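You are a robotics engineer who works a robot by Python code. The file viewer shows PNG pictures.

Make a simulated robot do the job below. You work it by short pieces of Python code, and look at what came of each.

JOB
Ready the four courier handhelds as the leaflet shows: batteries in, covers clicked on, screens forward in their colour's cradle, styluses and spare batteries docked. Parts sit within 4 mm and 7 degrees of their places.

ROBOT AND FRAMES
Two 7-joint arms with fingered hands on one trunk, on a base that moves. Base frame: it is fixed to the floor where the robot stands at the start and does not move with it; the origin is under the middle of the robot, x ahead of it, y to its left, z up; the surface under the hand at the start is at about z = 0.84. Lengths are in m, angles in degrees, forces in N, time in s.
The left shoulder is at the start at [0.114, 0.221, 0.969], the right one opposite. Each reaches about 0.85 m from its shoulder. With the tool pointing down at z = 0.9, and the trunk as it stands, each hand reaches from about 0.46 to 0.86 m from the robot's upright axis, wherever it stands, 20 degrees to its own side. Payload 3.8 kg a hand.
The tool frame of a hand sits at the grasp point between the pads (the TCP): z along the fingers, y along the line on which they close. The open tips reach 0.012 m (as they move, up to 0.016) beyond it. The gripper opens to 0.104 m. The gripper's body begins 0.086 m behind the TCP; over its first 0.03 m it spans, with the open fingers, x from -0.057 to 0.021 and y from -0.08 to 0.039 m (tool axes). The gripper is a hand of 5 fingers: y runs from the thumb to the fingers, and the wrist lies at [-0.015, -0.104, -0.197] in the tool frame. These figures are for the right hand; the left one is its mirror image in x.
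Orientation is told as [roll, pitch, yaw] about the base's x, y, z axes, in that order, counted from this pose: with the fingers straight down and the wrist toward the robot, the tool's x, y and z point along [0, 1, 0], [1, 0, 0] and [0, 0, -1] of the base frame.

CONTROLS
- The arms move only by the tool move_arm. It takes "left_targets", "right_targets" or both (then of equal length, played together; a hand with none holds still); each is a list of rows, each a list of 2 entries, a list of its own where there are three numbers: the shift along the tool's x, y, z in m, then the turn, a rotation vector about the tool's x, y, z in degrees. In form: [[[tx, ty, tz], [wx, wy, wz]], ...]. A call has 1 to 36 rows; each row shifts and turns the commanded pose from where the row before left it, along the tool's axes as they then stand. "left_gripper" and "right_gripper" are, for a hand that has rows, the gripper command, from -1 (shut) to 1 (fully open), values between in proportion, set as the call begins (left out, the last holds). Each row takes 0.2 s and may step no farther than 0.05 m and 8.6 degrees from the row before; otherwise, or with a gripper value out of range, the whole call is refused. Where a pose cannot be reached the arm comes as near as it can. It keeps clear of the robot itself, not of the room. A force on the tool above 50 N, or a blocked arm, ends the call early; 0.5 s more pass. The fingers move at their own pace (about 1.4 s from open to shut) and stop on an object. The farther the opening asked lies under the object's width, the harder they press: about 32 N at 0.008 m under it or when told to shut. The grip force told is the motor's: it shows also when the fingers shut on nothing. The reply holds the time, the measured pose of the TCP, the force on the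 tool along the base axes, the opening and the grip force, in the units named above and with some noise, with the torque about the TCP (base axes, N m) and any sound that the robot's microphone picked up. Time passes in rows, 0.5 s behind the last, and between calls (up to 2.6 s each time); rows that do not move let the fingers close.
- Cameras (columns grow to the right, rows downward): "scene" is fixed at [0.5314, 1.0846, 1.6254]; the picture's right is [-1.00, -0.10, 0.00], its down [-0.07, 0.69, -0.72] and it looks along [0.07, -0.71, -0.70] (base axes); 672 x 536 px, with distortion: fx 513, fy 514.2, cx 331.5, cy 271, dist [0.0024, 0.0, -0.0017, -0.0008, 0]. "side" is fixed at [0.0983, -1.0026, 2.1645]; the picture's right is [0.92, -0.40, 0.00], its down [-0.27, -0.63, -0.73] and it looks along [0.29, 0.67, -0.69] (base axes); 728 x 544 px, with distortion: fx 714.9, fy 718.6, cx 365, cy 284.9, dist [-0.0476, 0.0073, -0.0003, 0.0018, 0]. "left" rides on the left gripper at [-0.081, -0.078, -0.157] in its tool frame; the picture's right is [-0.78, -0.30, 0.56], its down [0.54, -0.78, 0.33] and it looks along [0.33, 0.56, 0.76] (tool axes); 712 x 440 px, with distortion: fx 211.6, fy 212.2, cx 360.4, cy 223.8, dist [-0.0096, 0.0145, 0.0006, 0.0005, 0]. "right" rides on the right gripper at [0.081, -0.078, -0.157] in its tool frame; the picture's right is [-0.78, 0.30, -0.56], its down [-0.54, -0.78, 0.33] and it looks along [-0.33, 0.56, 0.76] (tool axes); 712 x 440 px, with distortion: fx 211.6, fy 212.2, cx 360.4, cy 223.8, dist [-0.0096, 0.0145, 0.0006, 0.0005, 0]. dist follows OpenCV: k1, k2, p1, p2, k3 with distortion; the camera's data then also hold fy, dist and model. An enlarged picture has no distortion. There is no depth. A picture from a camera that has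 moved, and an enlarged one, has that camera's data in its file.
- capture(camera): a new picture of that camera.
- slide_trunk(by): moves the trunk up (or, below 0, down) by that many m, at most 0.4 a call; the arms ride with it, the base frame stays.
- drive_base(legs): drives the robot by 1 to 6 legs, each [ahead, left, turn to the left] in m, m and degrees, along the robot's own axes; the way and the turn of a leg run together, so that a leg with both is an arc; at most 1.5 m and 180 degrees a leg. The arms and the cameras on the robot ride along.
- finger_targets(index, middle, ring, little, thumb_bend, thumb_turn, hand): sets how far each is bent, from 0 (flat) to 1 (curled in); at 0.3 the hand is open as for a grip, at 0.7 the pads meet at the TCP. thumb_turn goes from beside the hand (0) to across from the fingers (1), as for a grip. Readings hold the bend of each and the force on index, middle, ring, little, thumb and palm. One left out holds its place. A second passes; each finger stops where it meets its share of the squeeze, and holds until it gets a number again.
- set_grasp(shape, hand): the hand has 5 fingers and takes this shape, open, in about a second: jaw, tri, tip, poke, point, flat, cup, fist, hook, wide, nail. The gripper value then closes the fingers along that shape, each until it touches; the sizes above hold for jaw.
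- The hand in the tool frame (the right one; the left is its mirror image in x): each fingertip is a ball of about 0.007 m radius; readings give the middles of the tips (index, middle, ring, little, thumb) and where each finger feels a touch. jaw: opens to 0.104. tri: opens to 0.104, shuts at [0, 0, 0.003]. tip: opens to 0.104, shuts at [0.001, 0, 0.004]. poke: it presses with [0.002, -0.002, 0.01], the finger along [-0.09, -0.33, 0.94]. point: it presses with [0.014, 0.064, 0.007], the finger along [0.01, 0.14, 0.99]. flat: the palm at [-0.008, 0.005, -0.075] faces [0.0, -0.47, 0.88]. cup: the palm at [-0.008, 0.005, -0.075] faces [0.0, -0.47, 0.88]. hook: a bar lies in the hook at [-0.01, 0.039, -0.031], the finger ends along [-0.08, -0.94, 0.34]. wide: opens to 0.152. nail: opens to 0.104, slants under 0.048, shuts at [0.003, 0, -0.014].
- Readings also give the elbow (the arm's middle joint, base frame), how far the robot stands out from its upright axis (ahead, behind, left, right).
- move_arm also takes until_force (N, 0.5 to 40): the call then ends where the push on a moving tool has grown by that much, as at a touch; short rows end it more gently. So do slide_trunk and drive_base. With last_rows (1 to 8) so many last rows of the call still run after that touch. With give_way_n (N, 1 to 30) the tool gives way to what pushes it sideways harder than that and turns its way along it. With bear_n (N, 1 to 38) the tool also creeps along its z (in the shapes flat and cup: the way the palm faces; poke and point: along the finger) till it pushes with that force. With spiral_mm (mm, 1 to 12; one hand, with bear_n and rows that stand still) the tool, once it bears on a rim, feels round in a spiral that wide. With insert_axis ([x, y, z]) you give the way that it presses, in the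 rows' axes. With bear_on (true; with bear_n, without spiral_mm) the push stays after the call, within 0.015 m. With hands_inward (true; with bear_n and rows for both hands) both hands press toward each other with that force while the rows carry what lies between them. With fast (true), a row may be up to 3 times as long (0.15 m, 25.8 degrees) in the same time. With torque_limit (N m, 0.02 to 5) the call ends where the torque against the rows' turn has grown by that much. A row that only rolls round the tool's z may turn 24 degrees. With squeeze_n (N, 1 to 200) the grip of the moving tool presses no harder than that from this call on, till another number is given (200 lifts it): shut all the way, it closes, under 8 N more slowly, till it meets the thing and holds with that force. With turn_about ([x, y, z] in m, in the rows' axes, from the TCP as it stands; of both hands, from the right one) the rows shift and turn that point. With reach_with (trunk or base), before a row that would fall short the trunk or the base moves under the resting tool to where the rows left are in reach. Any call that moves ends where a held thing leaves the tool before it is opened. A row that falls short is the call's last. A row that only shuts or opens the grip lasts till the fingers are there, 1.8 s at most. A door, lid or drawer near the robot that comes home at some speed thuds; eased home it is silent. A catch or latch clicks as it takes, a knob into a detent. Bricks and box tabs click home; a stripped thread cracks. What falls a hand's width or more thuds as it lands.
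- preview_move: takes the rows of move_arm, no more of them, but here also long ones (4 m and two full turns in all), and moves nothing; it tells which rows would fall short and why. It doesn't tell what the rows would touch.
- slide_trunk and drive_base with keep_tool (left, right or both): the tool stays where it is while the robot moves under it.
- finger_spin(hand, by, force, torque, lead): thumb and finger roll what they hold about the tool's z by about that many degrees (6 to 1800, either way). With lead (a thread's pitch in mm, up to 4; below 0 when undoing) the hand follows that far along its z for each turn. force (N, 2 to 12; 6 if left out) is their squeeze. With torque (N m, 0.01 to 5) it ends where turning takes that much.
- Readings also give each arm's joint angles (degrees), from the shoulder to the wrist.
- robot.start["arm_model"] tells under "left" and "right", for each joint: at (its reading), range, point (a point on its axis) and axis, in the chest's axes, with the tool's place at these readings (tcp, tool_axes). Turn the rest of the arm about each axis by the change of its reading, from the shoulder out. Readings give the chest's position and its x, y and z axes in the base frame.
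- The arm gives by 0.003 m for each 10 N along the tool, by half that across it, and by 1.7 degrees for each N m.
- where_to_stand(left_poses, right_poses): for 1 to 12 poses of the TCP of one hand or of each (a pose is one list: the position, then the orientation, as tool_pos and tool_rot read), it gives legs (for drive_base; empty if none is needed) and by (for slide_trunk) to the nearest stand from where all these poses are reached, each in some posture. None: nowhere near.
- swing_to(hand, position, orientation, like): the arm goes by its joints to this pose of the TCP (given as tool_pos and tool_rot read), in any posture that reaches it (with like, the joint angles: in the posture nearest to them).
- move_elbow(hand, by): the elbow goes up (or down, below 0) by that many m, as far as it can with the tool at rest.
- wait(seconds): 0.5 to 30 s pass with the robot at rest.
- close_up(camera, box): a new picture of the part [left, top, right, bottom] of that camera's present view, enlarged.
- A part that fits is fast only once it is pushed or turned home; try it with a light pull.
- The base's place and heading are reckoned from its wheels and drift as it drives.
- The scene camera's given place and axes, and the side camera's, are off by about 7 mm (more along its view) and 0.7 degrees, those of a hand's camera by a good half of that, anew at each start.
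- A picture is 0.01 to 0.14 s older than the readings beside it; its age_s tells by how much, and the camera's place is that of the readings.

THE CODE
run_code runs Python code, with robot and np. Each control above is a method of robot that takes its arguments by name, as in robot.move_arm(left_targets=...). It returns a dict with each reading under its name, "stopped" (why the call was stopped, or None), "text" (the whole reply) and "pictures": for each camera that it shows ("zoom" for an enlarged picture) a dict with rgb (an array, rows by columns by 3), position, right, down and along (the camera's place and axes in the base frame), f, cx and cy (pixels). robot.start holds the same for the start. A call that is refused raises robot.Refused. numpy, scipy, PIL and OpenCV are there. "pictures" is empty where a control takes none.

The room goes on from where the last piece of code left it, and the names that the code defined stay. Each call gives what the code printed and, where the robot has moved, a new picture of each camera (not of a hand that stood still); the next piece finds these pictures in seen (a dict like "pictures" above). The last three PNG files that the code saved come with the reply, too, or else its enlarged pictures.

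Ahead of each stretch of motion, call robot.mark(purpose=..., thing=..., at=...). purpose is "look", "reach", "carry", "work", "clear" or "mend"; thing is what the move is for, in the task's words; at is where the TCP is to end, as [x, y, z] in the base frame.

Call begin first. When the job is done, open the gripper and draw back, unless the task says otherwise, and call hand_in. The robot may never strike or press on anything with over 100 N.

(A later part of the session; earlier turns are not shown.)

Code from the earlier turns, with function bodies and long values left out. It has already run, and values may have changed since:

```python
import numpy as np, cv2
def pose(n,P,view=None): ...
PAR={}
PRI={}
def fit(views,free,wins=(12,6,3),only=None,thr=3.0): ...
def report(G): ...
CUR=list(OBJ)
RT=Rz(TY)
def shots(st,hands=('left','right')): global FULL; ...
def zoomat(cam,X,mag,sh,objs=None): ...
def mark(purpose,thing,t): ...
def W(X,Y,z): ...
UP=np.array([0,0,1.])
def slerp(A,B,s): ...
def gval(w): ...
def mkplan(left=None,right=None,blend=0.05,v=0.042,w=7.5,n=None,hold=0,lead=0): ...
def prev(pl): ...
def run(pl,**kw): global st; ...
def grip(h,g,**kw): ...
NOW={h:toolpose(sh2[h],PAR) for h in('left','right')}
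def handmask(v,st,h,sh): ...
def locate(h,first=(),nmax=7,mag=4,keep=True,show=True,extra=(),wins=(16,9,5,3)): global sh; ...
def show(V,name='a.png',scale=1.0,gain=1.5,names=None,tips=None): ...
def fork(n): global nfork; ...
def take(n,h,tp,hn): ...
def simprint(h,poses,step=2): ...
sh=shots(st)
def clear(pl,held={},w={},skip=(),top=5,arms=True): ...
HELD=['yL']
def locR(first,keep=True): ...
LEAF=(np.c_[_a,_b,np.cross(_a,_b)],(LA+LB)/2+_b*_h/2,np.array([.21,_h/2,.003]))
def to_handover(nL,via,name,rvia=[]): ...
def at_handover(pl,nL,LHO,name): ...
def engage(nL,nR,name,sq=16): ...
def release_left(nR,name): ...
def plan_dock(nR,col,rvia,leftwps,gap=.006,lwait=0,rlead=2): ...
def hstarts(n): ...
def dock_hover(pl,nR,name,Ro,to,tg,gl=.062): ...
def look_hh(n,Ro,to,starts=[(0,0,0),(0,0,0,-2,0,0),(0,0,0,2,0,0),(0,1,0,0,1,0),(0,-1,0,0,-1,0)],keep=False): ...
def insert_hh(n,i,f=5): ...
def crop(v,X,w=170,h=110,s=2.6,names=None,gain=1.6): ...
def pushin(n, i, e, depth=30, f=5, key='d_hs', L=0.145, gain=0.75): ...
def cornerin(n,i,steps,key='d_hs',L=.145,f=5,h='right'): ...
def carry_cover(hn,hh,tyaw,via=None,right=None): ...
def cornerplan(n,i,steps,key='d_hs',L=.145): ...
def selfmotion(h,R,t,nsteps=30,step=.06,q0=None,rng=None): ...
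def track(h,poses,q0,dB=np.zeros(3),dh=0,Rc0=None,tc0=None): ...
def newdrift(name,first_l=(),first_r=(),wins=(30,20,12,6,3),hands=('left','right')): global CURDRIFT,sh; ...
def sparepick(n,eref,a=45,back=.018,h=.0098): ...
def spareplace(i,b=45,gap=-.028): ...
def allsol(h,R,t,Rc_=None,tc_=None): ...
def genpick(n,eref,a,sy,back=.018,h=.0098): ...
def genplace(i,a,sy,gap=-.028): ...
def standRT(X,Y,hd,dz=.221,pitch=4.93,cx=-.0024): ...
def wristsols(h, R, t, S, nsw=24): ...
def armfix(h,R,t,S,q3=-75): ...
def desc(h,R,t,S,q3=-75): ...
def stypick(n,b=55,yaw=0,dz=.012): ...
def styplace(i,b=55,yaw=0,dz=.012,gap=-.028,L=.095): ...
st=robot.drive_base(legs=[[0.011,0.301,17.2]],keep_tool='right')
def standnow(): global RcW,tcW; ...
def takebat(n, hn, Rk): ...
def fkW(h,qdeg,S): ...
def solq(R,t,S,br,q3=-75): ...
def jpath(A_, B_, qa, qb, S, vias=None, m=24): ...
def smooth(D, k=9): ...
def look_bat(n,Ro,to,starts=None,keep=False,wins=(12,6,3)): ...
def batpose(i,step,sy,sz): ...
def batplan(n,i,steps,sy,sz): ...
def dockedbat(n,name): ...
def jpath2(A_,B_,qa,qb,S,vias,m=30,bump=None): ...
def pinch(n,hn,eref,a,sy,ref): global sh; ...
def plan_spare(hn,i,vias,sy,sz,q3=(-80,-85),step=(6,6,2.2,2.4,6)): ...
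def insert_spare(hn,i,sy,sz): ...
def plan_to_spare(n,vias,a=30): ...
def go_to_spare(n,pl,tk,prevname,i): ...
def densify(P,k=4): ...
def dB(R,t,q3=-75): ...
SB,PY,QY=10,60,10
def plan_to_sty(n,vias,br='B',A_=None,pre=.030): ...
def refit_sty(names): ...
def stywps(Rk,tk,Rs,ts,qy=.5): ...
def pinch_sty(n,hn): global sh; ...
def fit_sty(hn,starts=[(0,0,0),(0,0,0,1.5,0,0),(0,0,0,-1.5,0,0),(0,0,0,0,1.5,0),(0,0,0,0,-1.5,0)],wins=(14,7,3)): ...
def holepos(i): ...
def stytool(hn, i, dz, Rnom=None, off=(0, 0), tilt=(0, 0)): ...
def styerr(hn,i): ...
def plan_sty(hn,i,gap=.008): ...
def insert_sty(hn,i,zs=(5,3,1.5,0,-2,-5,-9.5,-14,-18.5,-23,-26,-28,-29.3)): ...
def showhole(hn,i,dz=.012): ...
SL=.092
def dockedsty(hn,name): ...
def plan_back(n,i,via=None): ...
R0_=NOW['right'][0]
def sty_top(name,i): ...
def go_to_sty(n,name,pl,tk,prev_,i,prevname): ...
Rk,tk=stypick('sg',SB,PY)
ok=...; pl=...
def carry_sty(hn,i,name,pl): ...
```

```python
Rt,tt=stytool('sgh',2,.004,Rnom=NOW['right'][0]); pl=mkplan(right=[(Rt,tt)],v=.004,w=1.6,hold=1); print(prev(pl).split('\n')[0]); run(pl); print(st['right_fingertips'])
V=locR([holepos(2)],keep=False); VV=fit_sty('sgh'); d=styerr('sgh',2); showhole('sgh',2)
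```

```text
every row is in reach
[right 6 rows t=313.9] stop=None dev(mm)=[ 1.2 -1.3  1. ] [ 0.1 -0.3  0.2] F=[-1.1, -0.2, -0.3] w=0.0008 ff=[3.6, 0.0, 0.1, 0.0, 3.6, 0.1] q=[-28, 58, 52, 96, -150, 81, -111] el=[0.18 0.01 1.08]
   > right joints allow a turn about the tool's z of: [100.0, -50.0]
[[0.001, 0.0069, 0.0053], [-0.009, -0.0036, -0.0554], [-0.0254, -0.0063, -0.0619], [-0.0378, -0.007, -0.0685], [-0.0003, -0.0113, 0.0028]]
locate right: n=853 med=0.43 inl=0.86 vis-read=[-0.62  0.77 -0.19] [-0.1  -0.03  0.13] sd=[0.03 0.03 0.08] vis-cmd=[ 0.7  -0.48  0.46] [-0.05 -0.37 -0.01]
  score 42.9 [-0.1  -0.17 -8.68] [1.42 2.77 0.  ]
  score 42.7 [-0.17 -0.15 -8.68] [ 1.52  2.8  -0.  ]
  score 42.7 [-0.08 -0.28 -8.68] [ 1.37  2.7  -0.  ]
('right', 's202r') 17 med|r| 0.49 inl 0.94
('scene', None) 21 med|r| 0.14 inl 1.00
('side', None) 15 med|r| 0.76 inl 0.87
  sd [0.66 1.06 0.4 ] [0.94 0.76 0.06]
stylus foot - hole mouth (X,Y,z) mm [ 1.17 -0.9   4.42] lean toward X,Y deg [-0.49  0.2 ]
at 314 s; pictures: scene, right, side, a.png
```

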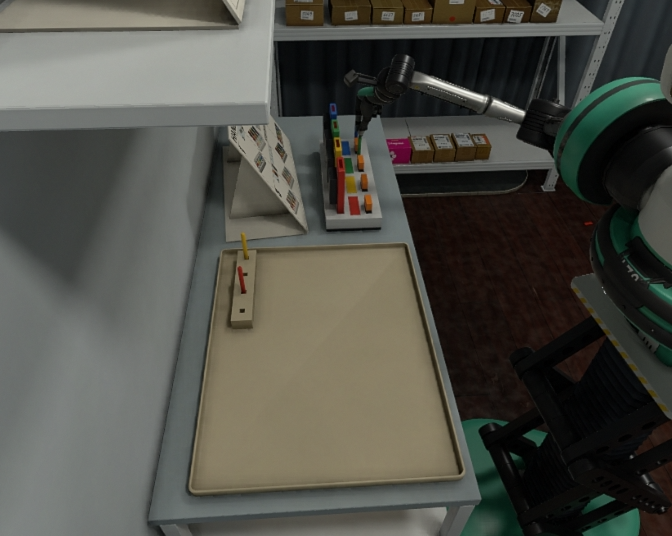

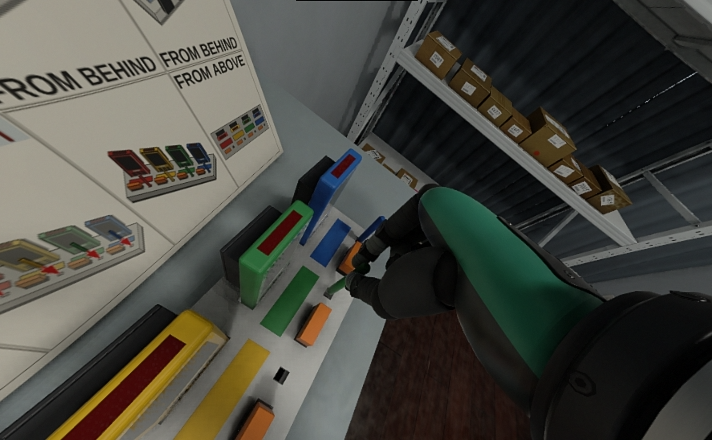

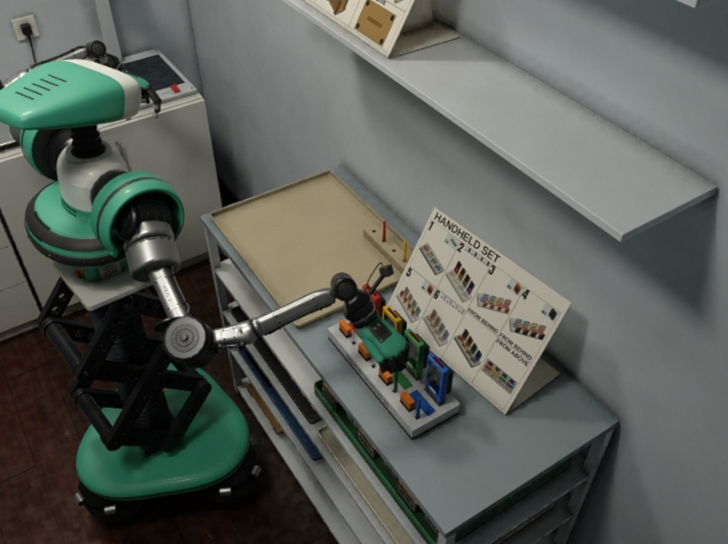

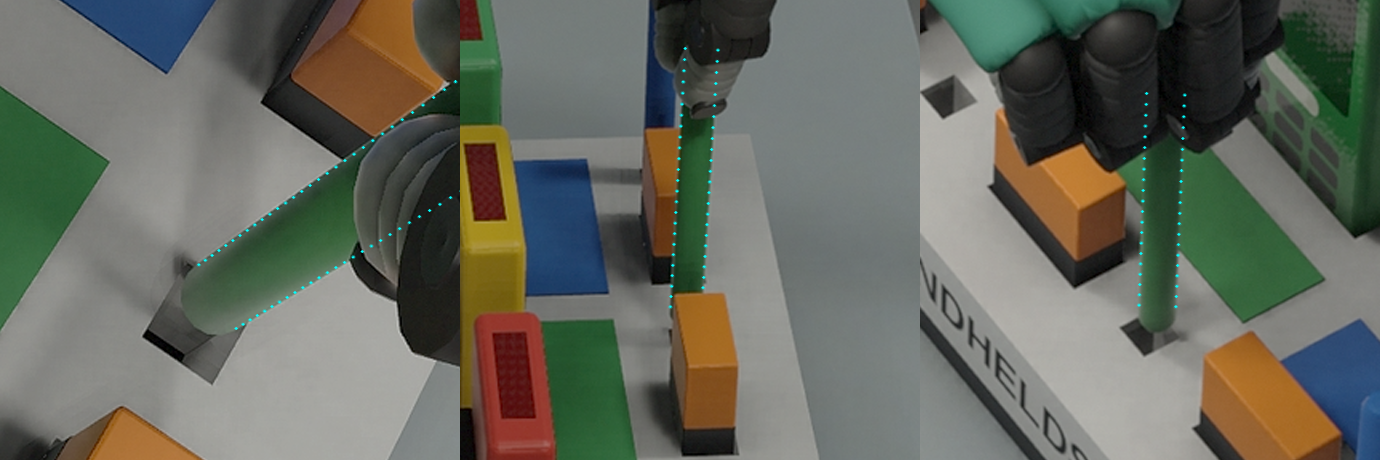

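```python
d=insert_sty('sgh',2,zs=(3,1.5,0,-2,-5,-9.5,-14,-18.5,-23,-26,-27.5,-28.5)); showhole('sgh',2)
```

```text
every row is in reach
[right 12 rows t=316.6] stop=None dev(mm)=[0.3 0.2 2. ] [ 0.3 -0.   0.2] F=[-1.0, -0.5, 0.9] w=0.0008 ff=[3.9, 0.0, 0.1, 0.0, 3.7, 0.0] q=[-28, 57, 48, 94, -150, 77, -110] el=[0.18 0.01 1.07]
   > right joints allow a turn about the tool's z of: [100.0, -50.0]
[[0.001, 0.0069, 0.0053], [-0.009, -0.0036, -0.0554], [-0.0254, -0.0063, -0.0619], [-0.0378, -0.007, -0.0685], [-0.0003, -0.0113, 0.0028]]
locate right: n=1432 med=0.34 inl=0.89 vis-read=[ 0.24  0.01 -1.04] [0.01 0.09 0.16] sd=[0.02 0.02 0.05] vis-cmd=[ 0.09 -0.51 -1.22] [ 0.02 -0.04 -0.15]
  score 20.4 [-0.31  0.45 -8.68] [1.49 3.1  0.  ]
  score 20.3 [-0.1   0.3  -8.68] [1.3  3.16 0.  ]
  score 20.2 [-0.15  0.46 -8.68] [1.45 3.37 0.  ]
('right', 's204r') 9 med|r| 0.51 inl 0.89
('scene', None) 12 med|r| 0.36 inl 0.83
('side', None) 7 med|r| 0.71 inl 0.86
  sd [0.85 1.28 0.4 ] [1.49 1.14 0.06]
stylus foot - hole mouth (X,Y,z) mm [  0.33   0.03 -27.76] lean toward X,Y deg [-0.05 -0.65]
at 317 s; pictures: scene, right, side, a.png
```

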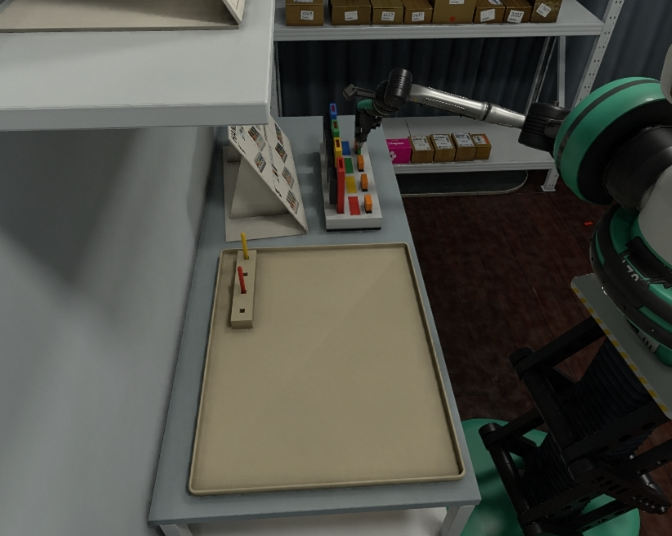

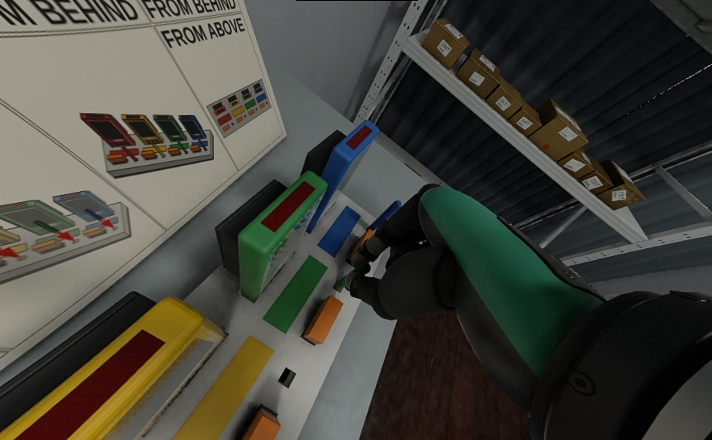

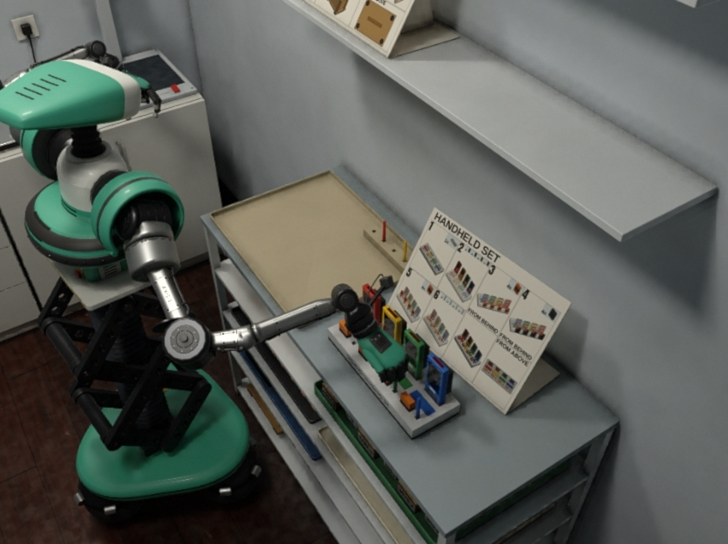

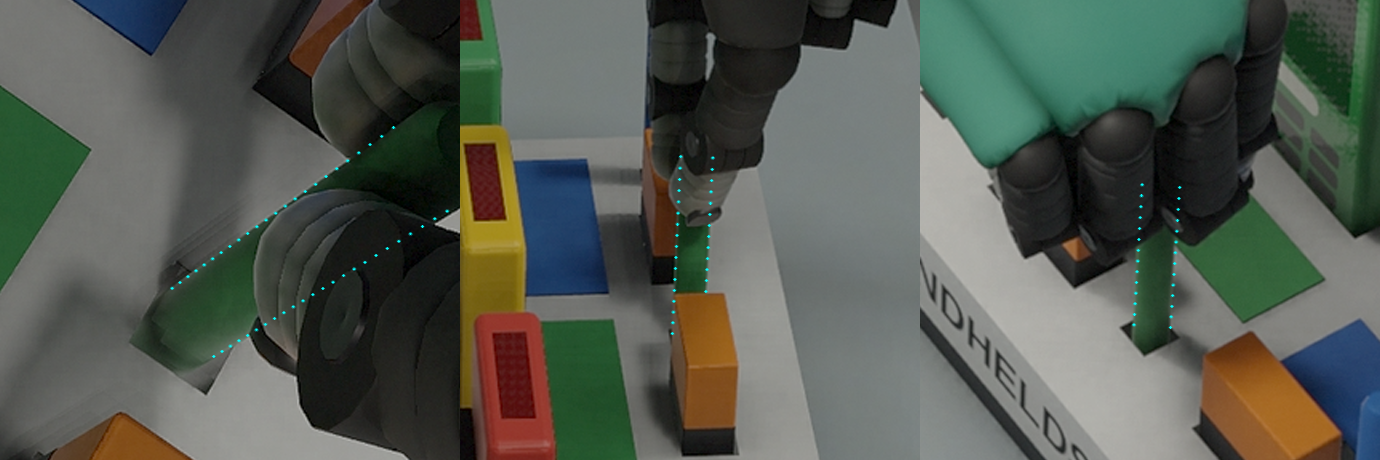

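```python
dockedsty('sgh','tg')
R0_=NOW['right'][0]; Rk=stypick('sy',SB,PY)[0]
pl,tk,ok=plan_back('sy',1,via=[(slerp(R0_,Rk,.5),W(.565,.045,1.04))]); clear(pl,w={'right':.028},top=12)
```

```text
clearance: r/tg hand6 9mm@0; r/leaflet hand13 15mm@41; r/sy hand0 17mm@48; r/Rd hand0 27mm@22; r/s2 hand6 28mm@0; r/s3 hand0 30mm@0; r/Yd hand0 33mm@14
0 [ -32   59   51   94 -148   77 -108] err 0.0000 mg 16 el [ 0.17 -0.    1.09] wr [ 0.48 -0.1   1.14]
3 [ -38   60   59  110 -142   86 -108] err 0.0000 mg 22 el [ 0.16 -0.01  1.1 ] wr [ 0.47 -0.03  1.19]
6 [ -39   62   58  126 -137   92 -104] err 0.0000 mg 18 el [ 0.16 -0.01  1.11] wr [0.47 0.07 1.22]
9 [ -32   83   43  119 -128   82  -97] err 0.0000 mg 25 el [ 0.24 -0.02  1.18] wr [0.53 0.12 1.22]
12 [ -38  117   30   96 -109   52  -96] err 0.0000 mg 28 el [0.34 0.03 1.29] wr [0.64 0.15 1.2 ]
15 [ -54  133   31   77  -95   37 -103] err 0.0000 mg 12 el [0.41 0.09 1.29] wr [0.71 0.17 1.16]
17 [ -54  135   29   76  -94   35 -102] err 0.0000 mg 12 el [0.42 0.1  1.29] wr [0.71 0.17 1.15]
18 every row is in reach
clearance: r/tg hand6 9mm@0; r/sy hand0 17mm@16; r/leaflet hand13 17mm@14; r/s2 hand6 28mm@0; r/Rd hand0 30mm@7; r/s3 hand0 30mm@0; r/Yd hand0 33mm@5; r/Gd hand1 34mm@3; r/tb hand2 38mm@0; r/Bd hand2 43mm@1; r/dock hand6 56mm@0; r/wall hand2 71mm@16
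at 317 s; pictures: scene, side
```

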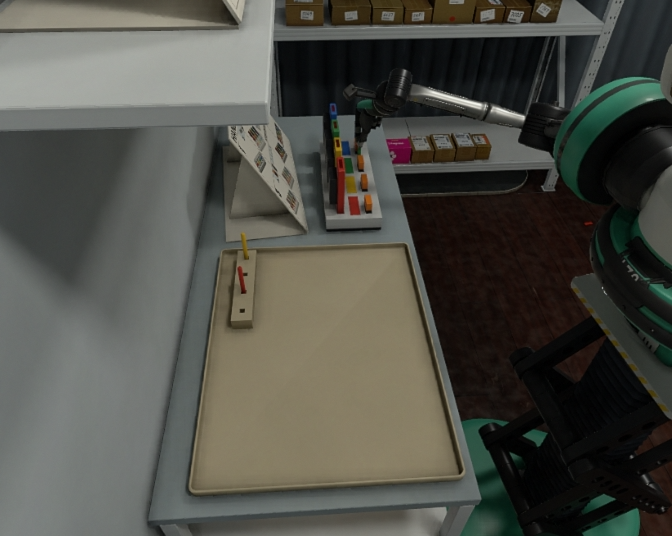

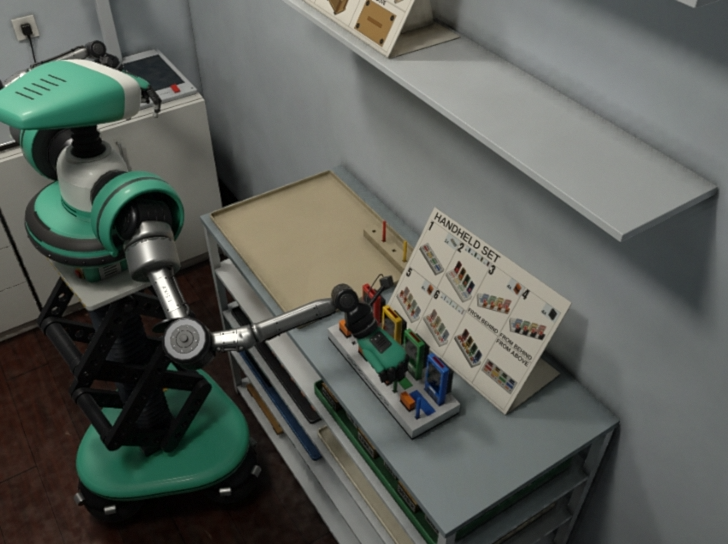

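```python
Rl,cl,hl=LEAF; print(np.round([(cl+Rl@(hl*np.array(s)))@RT for s in[(a,b,c) for a in(-1,1) for b in(-1,1) for c in(-1,1)]],3))
for py in(60,45,30):
    Rk,tk=stypick('sy',SB,py); clear({'right':[(Rk,tk),(Rk,tk+.03*UP),(Rk,tk+.06*UP)]},w={'right':.028},top=3,skip=['sy'],arms=False)
PY=40
R0_,t0_=NOW['right']; Rk,tk=stypick('sy',SB,PY)
wps=[(R0_,t0_+.05*UP),(slerp(R0_,Rk,.6),W(.56,.06,1.04)),(Rk,W(.77,.175,1.0)),(Rk,tk+.03*UP)]
pl=mkplan(right=wps,blend=[.025,.06,.04],v=.042,hold=1); clear({'right':densify(pl['right'],3)},w={'right':.028},top=7,arms=False); simprint('right',pl['right'],3)
Rs,ts=styplace(1,SB,QY,gap=.005,L=SL); P2=[(Rk,tk),(Rk,tk+.05*UP),(slerp(Rk,Rs,.2),W(.68,.13,1.0)),(slerp(Rk,Rs,.45),W(.555,.09,1.02)),(Rs,np.r_[ts[:2],1.02]),(Rs,ts-.033*UP)]
p=prev({'right':pl['right']+P2}).split('\n')[0]; print(len(pl['right']),p); ok=p.startswith('every')
```

```text
[[ 0.689  0.05   0.843]
 [ 0.683  0.049  0.845]
 [ 0.835  0.067  1.104]
 [ 0.83   0.066  1.106]
 [ 0.737 -0.367  0.843]
 [ 0.731 -0.368  0.845]
 [ 0.884 -0.35   1.104]
 [ 0.878 -0.351  1.106]]
clearance: r/leaflet hand13 20mm@2; r/hold hand0 46mm@0; r/rimR hand0 66mm@0
clearance: r/leaflet hand13 25mm@2; r/hold hand0 46mm@0; r/rimR hand0 64mm@0
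clearance: r/leaflet hand13 34mm@1; r/hold hand0 46mm@0; r/rimR hand0 63mm@0
clearance: r/tg hand6 9mm@0; r/sy hand0 16mm@47; r/leaflet hand13 28mm@48; r/s2 hand6 29mm@0; r/s3 hand0 31mm@0; r/Rd hand0 31mm@22; r/Yd hand0 36mm@14
0 [ -32   59   51   94 -148   77 -108] err 0.0000 mg 16 el [ 0.17 -0.    1.09] wr [ 0.48 -0.1   1.14]
3 [ -38   60   58  110 -143   88 -105] err 0.0000 mg 21 el [ 0.16 -0.01  1.1 ] wr [ 0.47 -0.02  1.19]
6 [ -39   64   57  127 -138   97  -97] err 0.0000 mg 17 el [ 0.17 -0.01  1.12] wr [0.47 0.08 1.22]
9 [ -32   87   41  123 -129   90  -81] err 0.0000 mg 21 el [ 0.25 -0.02  1.19] wr [0.53 0.16 1.22]
12 [ -40  122   31  101 -112   65  -72] err 0.0000 mg 25 el [0.36 0.05 1.31] wr [0.63 0.21 1.2 ]
15 [ -56  138   33   77 -101   51  -78] err 0.0000 mg 9 el [0.43 0.11 1.29] wr [0.71 0.21 1.16]
17 [ -57  139   32   74 -100   49  -79] err 0.0000 mg 8 el [0.43 0.12 1.29] wr [0.72 0.21 1.15]
18 every row is in reach
at 317 s; pictures: scene, side
```

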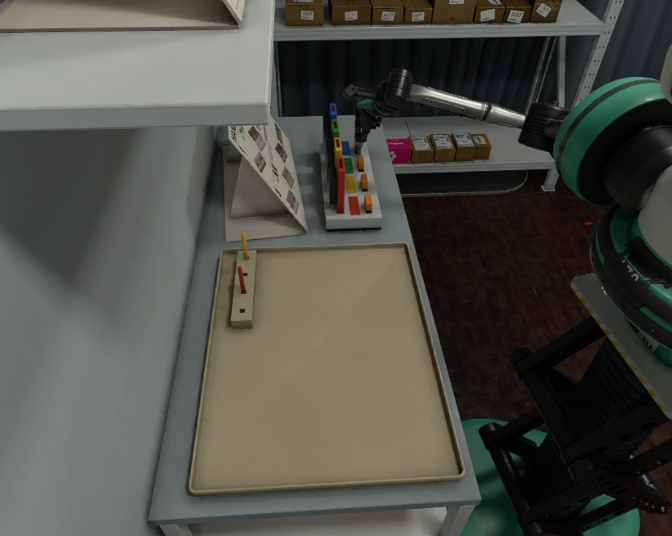

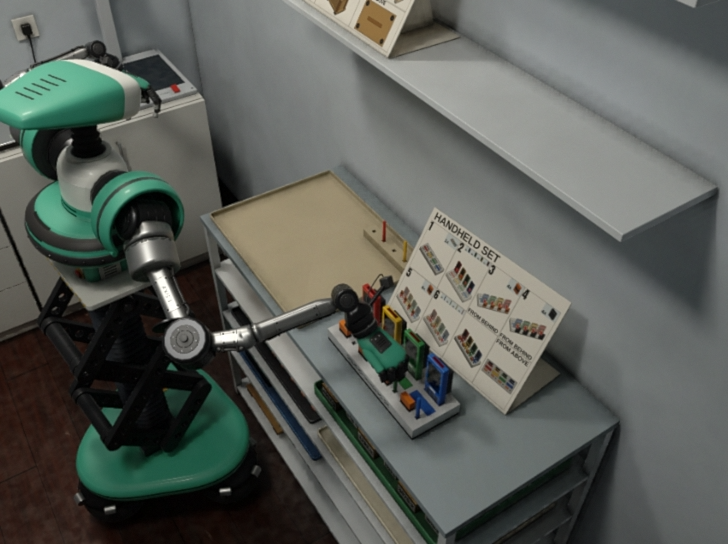

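```python
go_to_sty('sy','yellow stylus',pl,tk,'tg',2,'green stylus')
```

```text
[right 1 rows t=318.0] stop=None dev(mm)=[-0.3  1.4 -1.5] [0.1 0.1 0.1] F=[0.0, -0.2, 0.4] w=0.0275 ff=[0.0, 0.0, 0.0, 0.0, 0.0, 0.0] q=[-28, 57, 48, 94, -150, 77, -110] el=[0.17 0.01 1.07]
   > right joints allow a turn about the tool's z of: [100.0, -50.0]
[right 18 rows t=322.1] stop=None dev(mm)=[ 0.8  0.1 -3.4] [-0.   0.1 -0.2] F=[-0.2, 0.9, -0.1] w=0.0276 ff=[0.0, 0.0, 0.0, 0.0, 0.1, 0.1] q=[-60, 137, 37, 74, -103, 52, -80] el=[0.44 0.12 1.28]
   > right joints allow a turn about the tool's z of: [20.0, -40.0]
locate right: n=191 med=0.19 inl=0.96 vis-read=[0.19 0.3  0.49] [0.08 0.18 0.02] sd=[0.17 0.27 0.32] vis-cmd=[ 0.79  0.59 -2.71] [ 0.15  0.06 -0.19]
('right', 's206r') 14 med|r| 0.24 inl 1.00
('scene', None) 22 med|r| 0.28 inl 1.00
('side', None) 17 med|r| 0.32 inl 1.00
refit sy change (mm, mrad) [ 0.14 -0.44  0.   -0.41  1.41 -0.  ] sd [0.18 0.41 0.2  8.95 4.36 1.  ]
('scene', None) 17 med|r| 0.10 inl 1.00
('side', None) 18 med|r| 0.28 inl 0.94
tg top - hole axis (X,Y) mm [ 0.17 -0.24] lean deg [-0.23 -0.11]
at 322 s; pictures: scene, right, side, a.png
```

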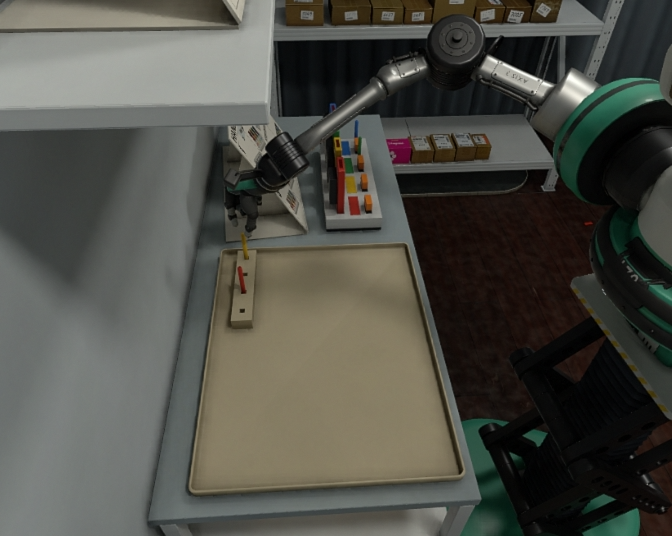

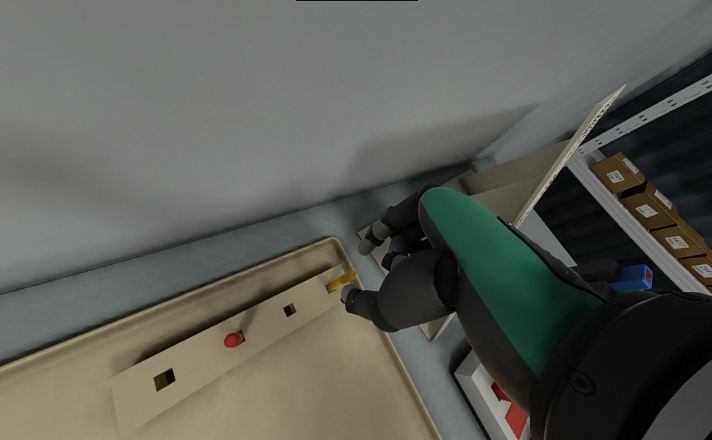

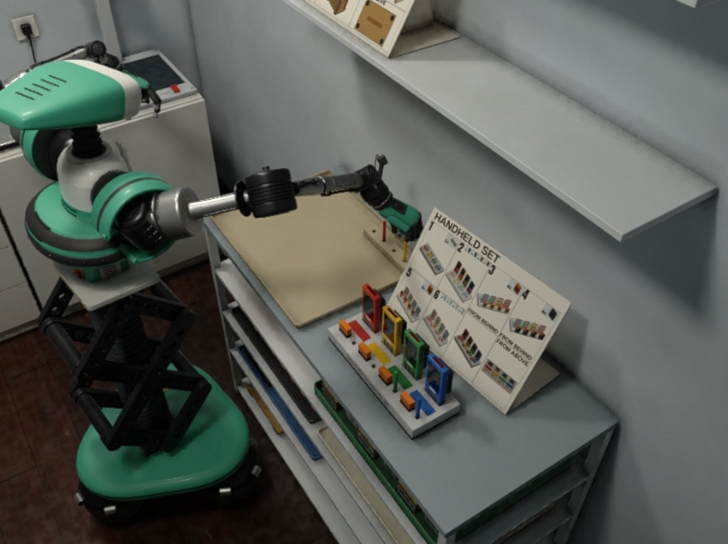

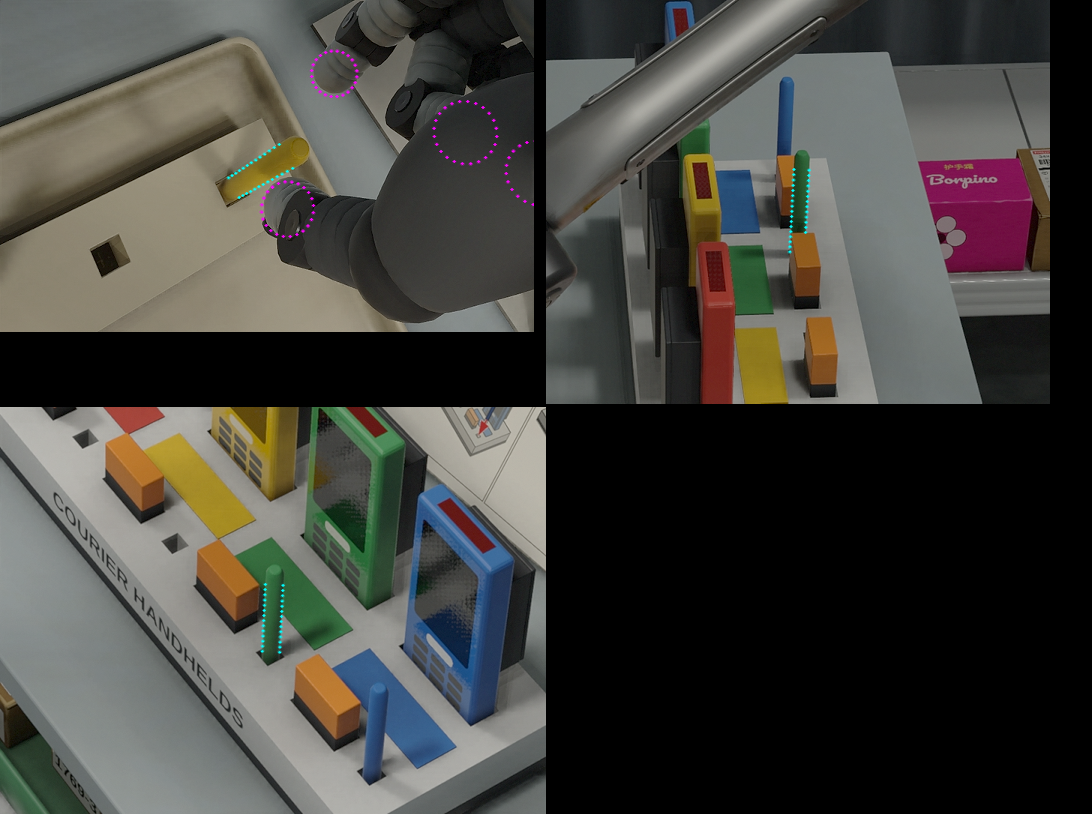

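```python
def pinch_sty(n,hn,sq=10):
    global sh
    Rk,tk=stypick(n,SB,PY); tk=tk-Rk[:,0]*.0005
    run(mkplan(right=[(Rk,tk)],v=.013,hold=1))
    V=locate('right',first=[n,'hold'],keep=False); Rt,tt=NOW['right']; f=np.array(st['right_fingertips'])[[0,4]]; Rb,tb=pose(n,PAR)
    tips=(f@Rt.T+tt-tb); u=np.cross(Rt[:,1],UP); u/=np.linalg.norm(u); off=tips@u*1000; print('tips: across',np.round(off,1),'along',np.round(tips@Rt[:,1]*1000,1),'height',np.round(tips[:,2]*1000,1))
    if abs(off).max()>2.5: show(V[:1],gain=1.5,tips='right'); return False
    grip('right',-1,squeeze_n=sq); print(st['right_fingertips'])
    d=PAR[sh['right']].copy(); take(n,'right','sty',hn); HELD[:]=[hn]; sh=shots(st); PAR[sh['right']][:]=d
    return True
ok=pinch_sty('sy','syh')
if ok:
    VV=fit_sty('syh'); show(VV,scale=.7,gain=1.5,names=['syh'],tips='right'); pl,ok=plan_sty('syh',1)
```

```text
[right 6 rows t=323.5] stop=None dev(mm)=[-0.  -1.1  0. ] [-0.3  0.1 -0.1] F=[-0.6, 0.0, -0.4] w=0.0276 ff=[0.1, 0.0, 0.0, 0.0, 0.0, 0.0] q=[-62, 138, 36, 73, -104, 49, -77] el=[0.44 0.13 1.27]
   > right joints allow a turn about the tool's z of: [20.0, -40.0]
locate right: n=258 med=0.28 inl=0.93 vis-read=[-0.13  0.51 -0.44] [0.12 0.09 0.03] sd=[0.09 0.08 0.29] vis-cmd=[-0.17 -1.01 -0.62] [-0.24  0.15 -0.03]
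tips: across [1.2 0.7] along [ 21.7 -21.8] height [-12.7 -12.2]
[right 1 rows t=325.2] stop=None dev(mm)=[ 0.  -0.1  0.8] [-0.  -0.  -0.1] F=[-0.2, -0.1, 0.5] w=0.0039 ff=[9.3, 0.1, 0.0, 0.0, 9.4, 0.1] q=[-62, 138, 36, 73, -104, 49, -77] el=[0.44 0.13 1.27]
   > right joints allow a turn about the tool's z of: [20.0, -40.0]
[[0.0012, 0.0099, 0.0039], [-0.0093, -0.0035, -0.0522], [-0.0239, -0.0073, -0.0603], [-0.0361, -0.0071, -0.0661], [0.0005, -0.0085, 0.0026]]
  score 32.0 [ 4.34  1.47 -8.59] [0.44 1.73 0.  ]
  score 31.8 [ 4.45  1.33 -8.59] [ 0.23  1.7  -0.  ]
  score 31.7 [ 4.47  1.23 -8.59] [ 0.15  1.63 -0.  ]
('right', 's210r') 12 med|r| 0.35 inl 0.92
('scene', None) 16 med|r| 0.35 inl 1.00
('side', None) 9 med|r| 0.30 inl 1.00
  sd [0.73 1.13 0.4 ] [1.38 0.56 0.06]
clearance: r/dock held 9mm@45; r/s1 held 15mm@40; r/hold held 21mm@0; r/s2 held 25mm@45; r/leaflet hand13 26mm@0; r/s0 held 31mm@29; r/Rd hand1 44mm@22
0 [ -61  139   34   73 -103   48  -77] err 0.0000 mg 5 el [0.44 0.12 1.27] wr [0.72 0.21 1.12]
4 [ -47  134   28   86 -103   54  -75] err 0.0000 mg 13 el [0.4  0.09 1.31] wr [0.68 0.2  1.18]
8 [  -9  112    3  120 -117   71  -65] err 0.0000 mg 24 el [0.28 0.01 1.3 ] wr [0.54 0.18 1.2 ]
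12 [  32  127  -42  132 -115   63  -63] err 0.0000 mg 12 el [0.18 0.01 1.35] wr [0.46 0.11 1.21]
16 [  34  124  -55  114 -115   55  -68] err 0.0000 mg 23 el [0.18 0.   1.34] wr [ 0.47 -0.01  1.19]
20 [  32  121  -56  112 -119   54  -65] err 0.0000 mg 26 el [ 0.19 -0.    1.33] wr [ 0.47 -0.01  1.16]
21 every row is in reach
at 325 s; pictures: scene, right, side, a.png
```

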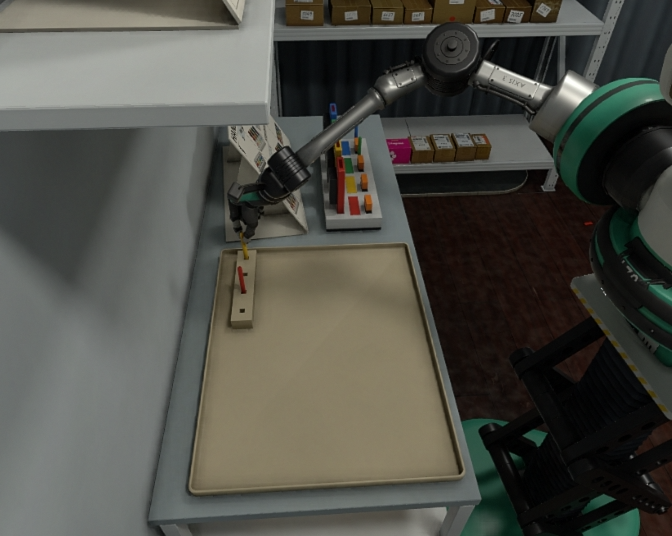

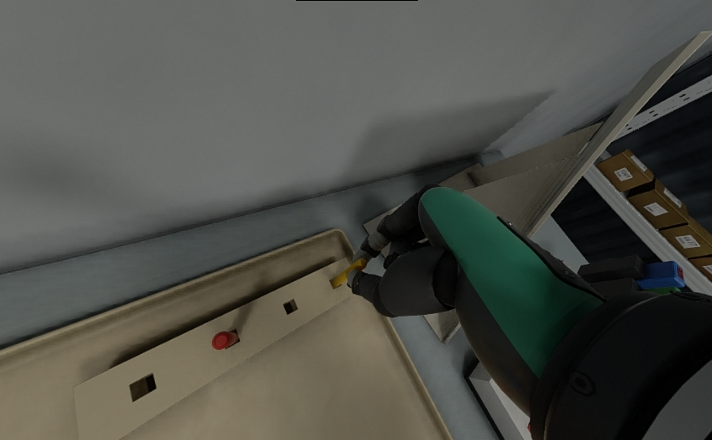

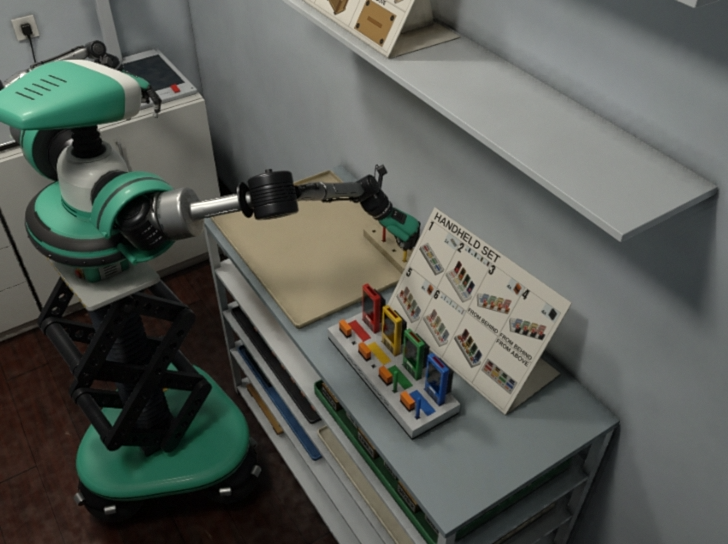

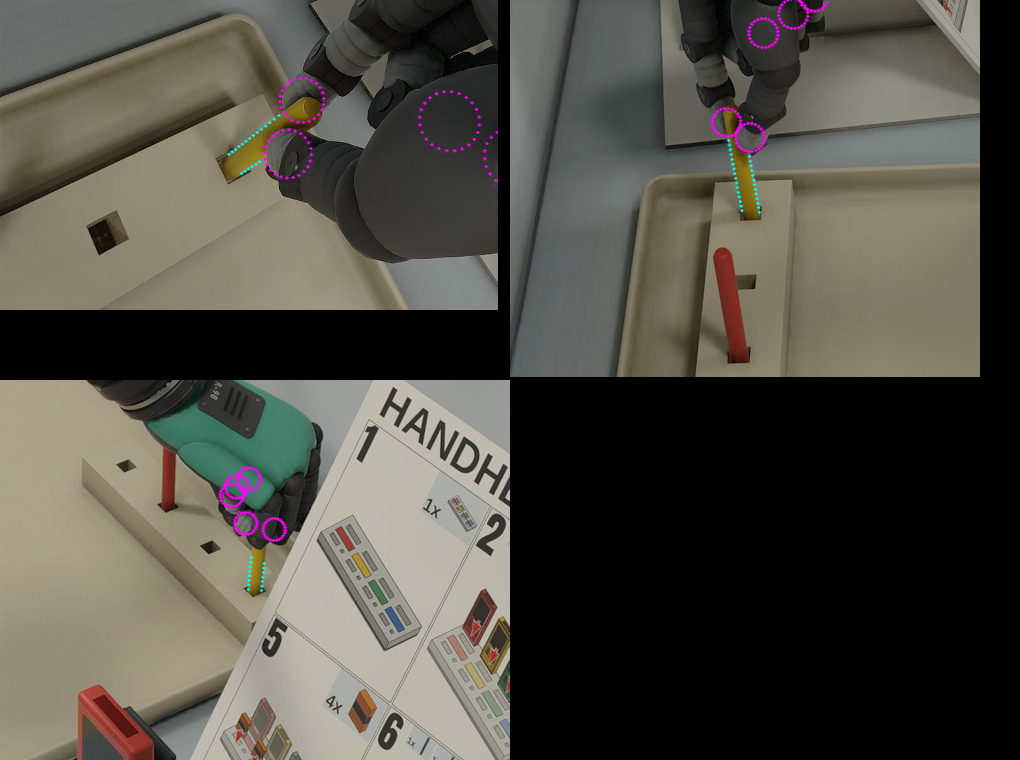

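```python
d=carry_sty('syh',1,'yellow stylus',pl)
```

```text
[right 21 rows t=329.8] stop=None dev(mm)=[0.  0.8 1.2] [-0.2  0.3 -0. ] F=[-0.3, -0.8, -0.4] w=0.0033 ff=[9.0, 0.0, 0.0, 0.0, 9.1, 0.1] q=[-34, 56, 52, 112, -148, 90, -100] el=[0.16 0.01 1.08]
   > right joints allow a turn about the tool's z of: [70.0, -60.0]
[[0.001, 0.0089, 0.0037], [-0.0081, -0.0023, -0.0579], [-0.0249, -0.0053, -0.066], [-0.037, -0.005, -0.0713], [0.0005, -0.0085, 0.0026]]
locate right: n=1302 med=0.48 inl=0.87 vis-read=[-0.31 -0.06 -0.58] [-0.08  0.09  0.11] sd=[0.02 0.04 0.07] vis-cmd=[-0.24  0.1   1.  ] [-0.22  0.17 -0.06]
  score 53.8 [ 4.6   2.38 -8.58] [2.39 2.77 0.  ]
  score 53.8 [ 4.64  2.31 -8.58] [ 2.29  2.74 -0.  ]
  score 53.7 [ 4.67  2.26 -8.58] [ 2.24  2.71 -0.  ]
('right', 's212r') 20 med|r| 0.30 inl 1.00
('scene', None) 24 med|r| 0.22 inl 1.00
('side', None) 16 med|r| 0.31 inl 0.88
  sd [0.58 1.01 0.4 ] [1.03 0.43 0.06]
stylus foot - hole mouth (X,Y,z) mm [0.6  2.48 9.12] lean toward X,Y deg [-0.23 -1.98]
at 330 s; pictures: scene, right, side, a.png
```

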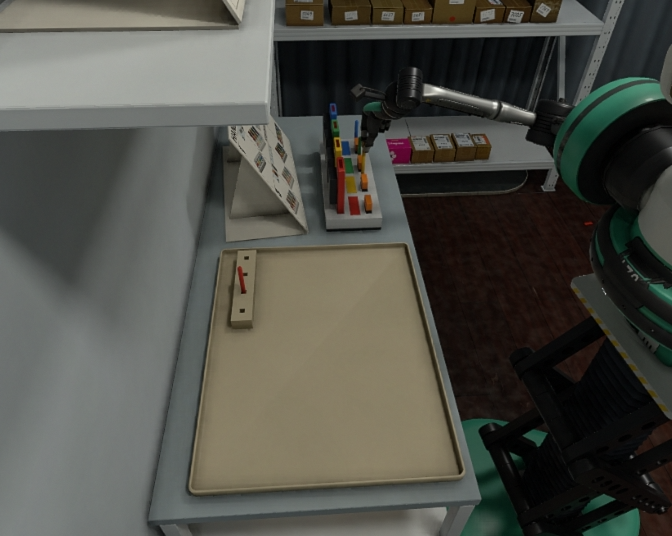

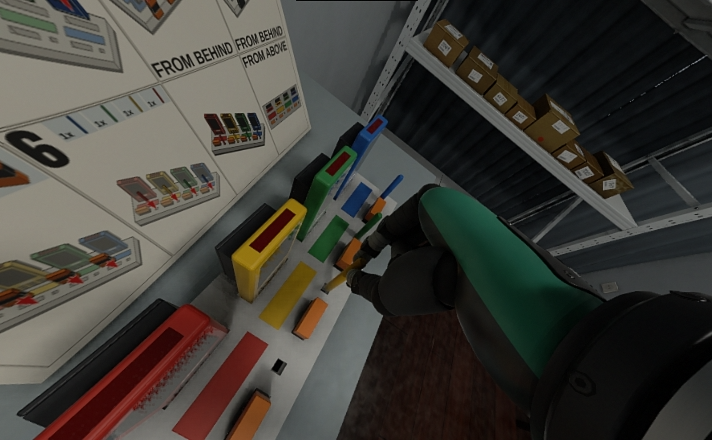

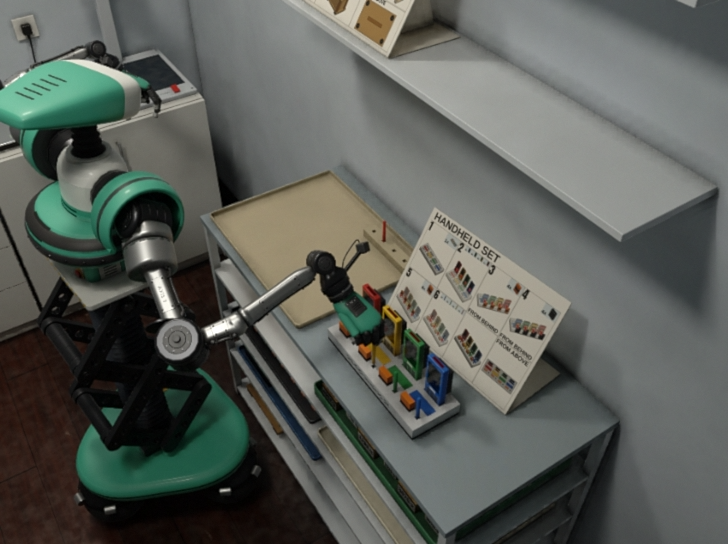

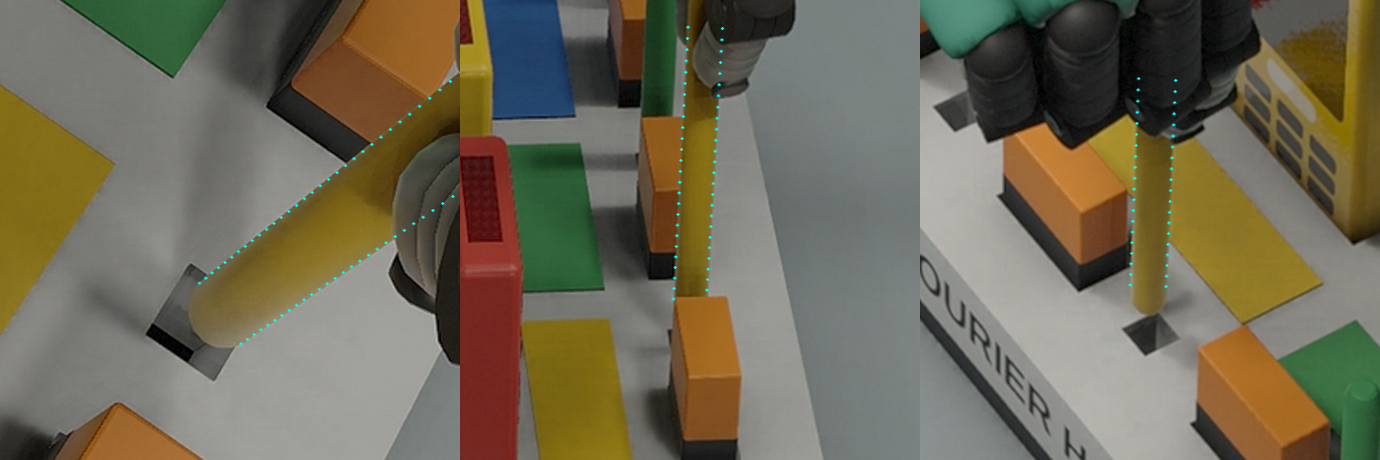

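```python
d=insert_sty('syh',1,zs=(6.5,4,2,0.3,-2,-5,-9.5,-14,-18.5,-23,-26,-27.5,-28.5)); showhole('syh',1)
```

```text
every row is in reach
[right 13 rows t=332.6] stop=None dev(mm)=[1.6 0.1 1. ] [ 0.3 -0.1  0. ] F=[-0.2, 0.3, 0.3] w=0.0033 ff=[9.1, 0.1, 0.0, 0.0, 9.3, 0.0] q=[-36, 55, 47, 112, -153, 85, -96] el=[0.15 0.01 1.08]
   > right joints allow a turn about the tool's z of: [360.0, -60.0]
[[0.001, 0.0089, 0.0037], [-0.0081, -0.0023, -0.0579], [-0.0249, -0.0053, -0.066], [-0.037, -0.005, -0.0713], [0.0005, -0.0089, 0.0031]]
locate right: n=1923 med=0.47 inl=0.87 vis-read=[-0.33  0.33 -0.6 ] [-0.08  0.02  0.03] sd=[0.01 0.02 0.04] vis-cmd=[-0.77 -0.09 -0.39] [-0.07 -0.05 -0.05]
  score 29.3 [ 4.63  2.42 -8.58] [3.55 3.22 0.  ]
  score 29.2 [ 4.79  2.21 -8.58] [ 3.09  3.13 -0.  ]
  score 28.8 [ 4.84  2.02 -8.58] [2.46 2.83 0.  ]
('right', 's214r') 14 med|r| 0.43 inl 0.86
('scene', None) 14 med|r| 0.50 inl 0.79
('side', None) 10 med|r| 0.47 inl 0.90
  sd [0.7  1.17 0.4 ] [1.68 0.65 0.06]
stylus foot - hole mouth (X,Y,z) mm [  1.68   2.13 -27.83] lean toward X,Y deg [-0.55 -1.43]
at 333 s; pictures: scene, right, side, a.png
```

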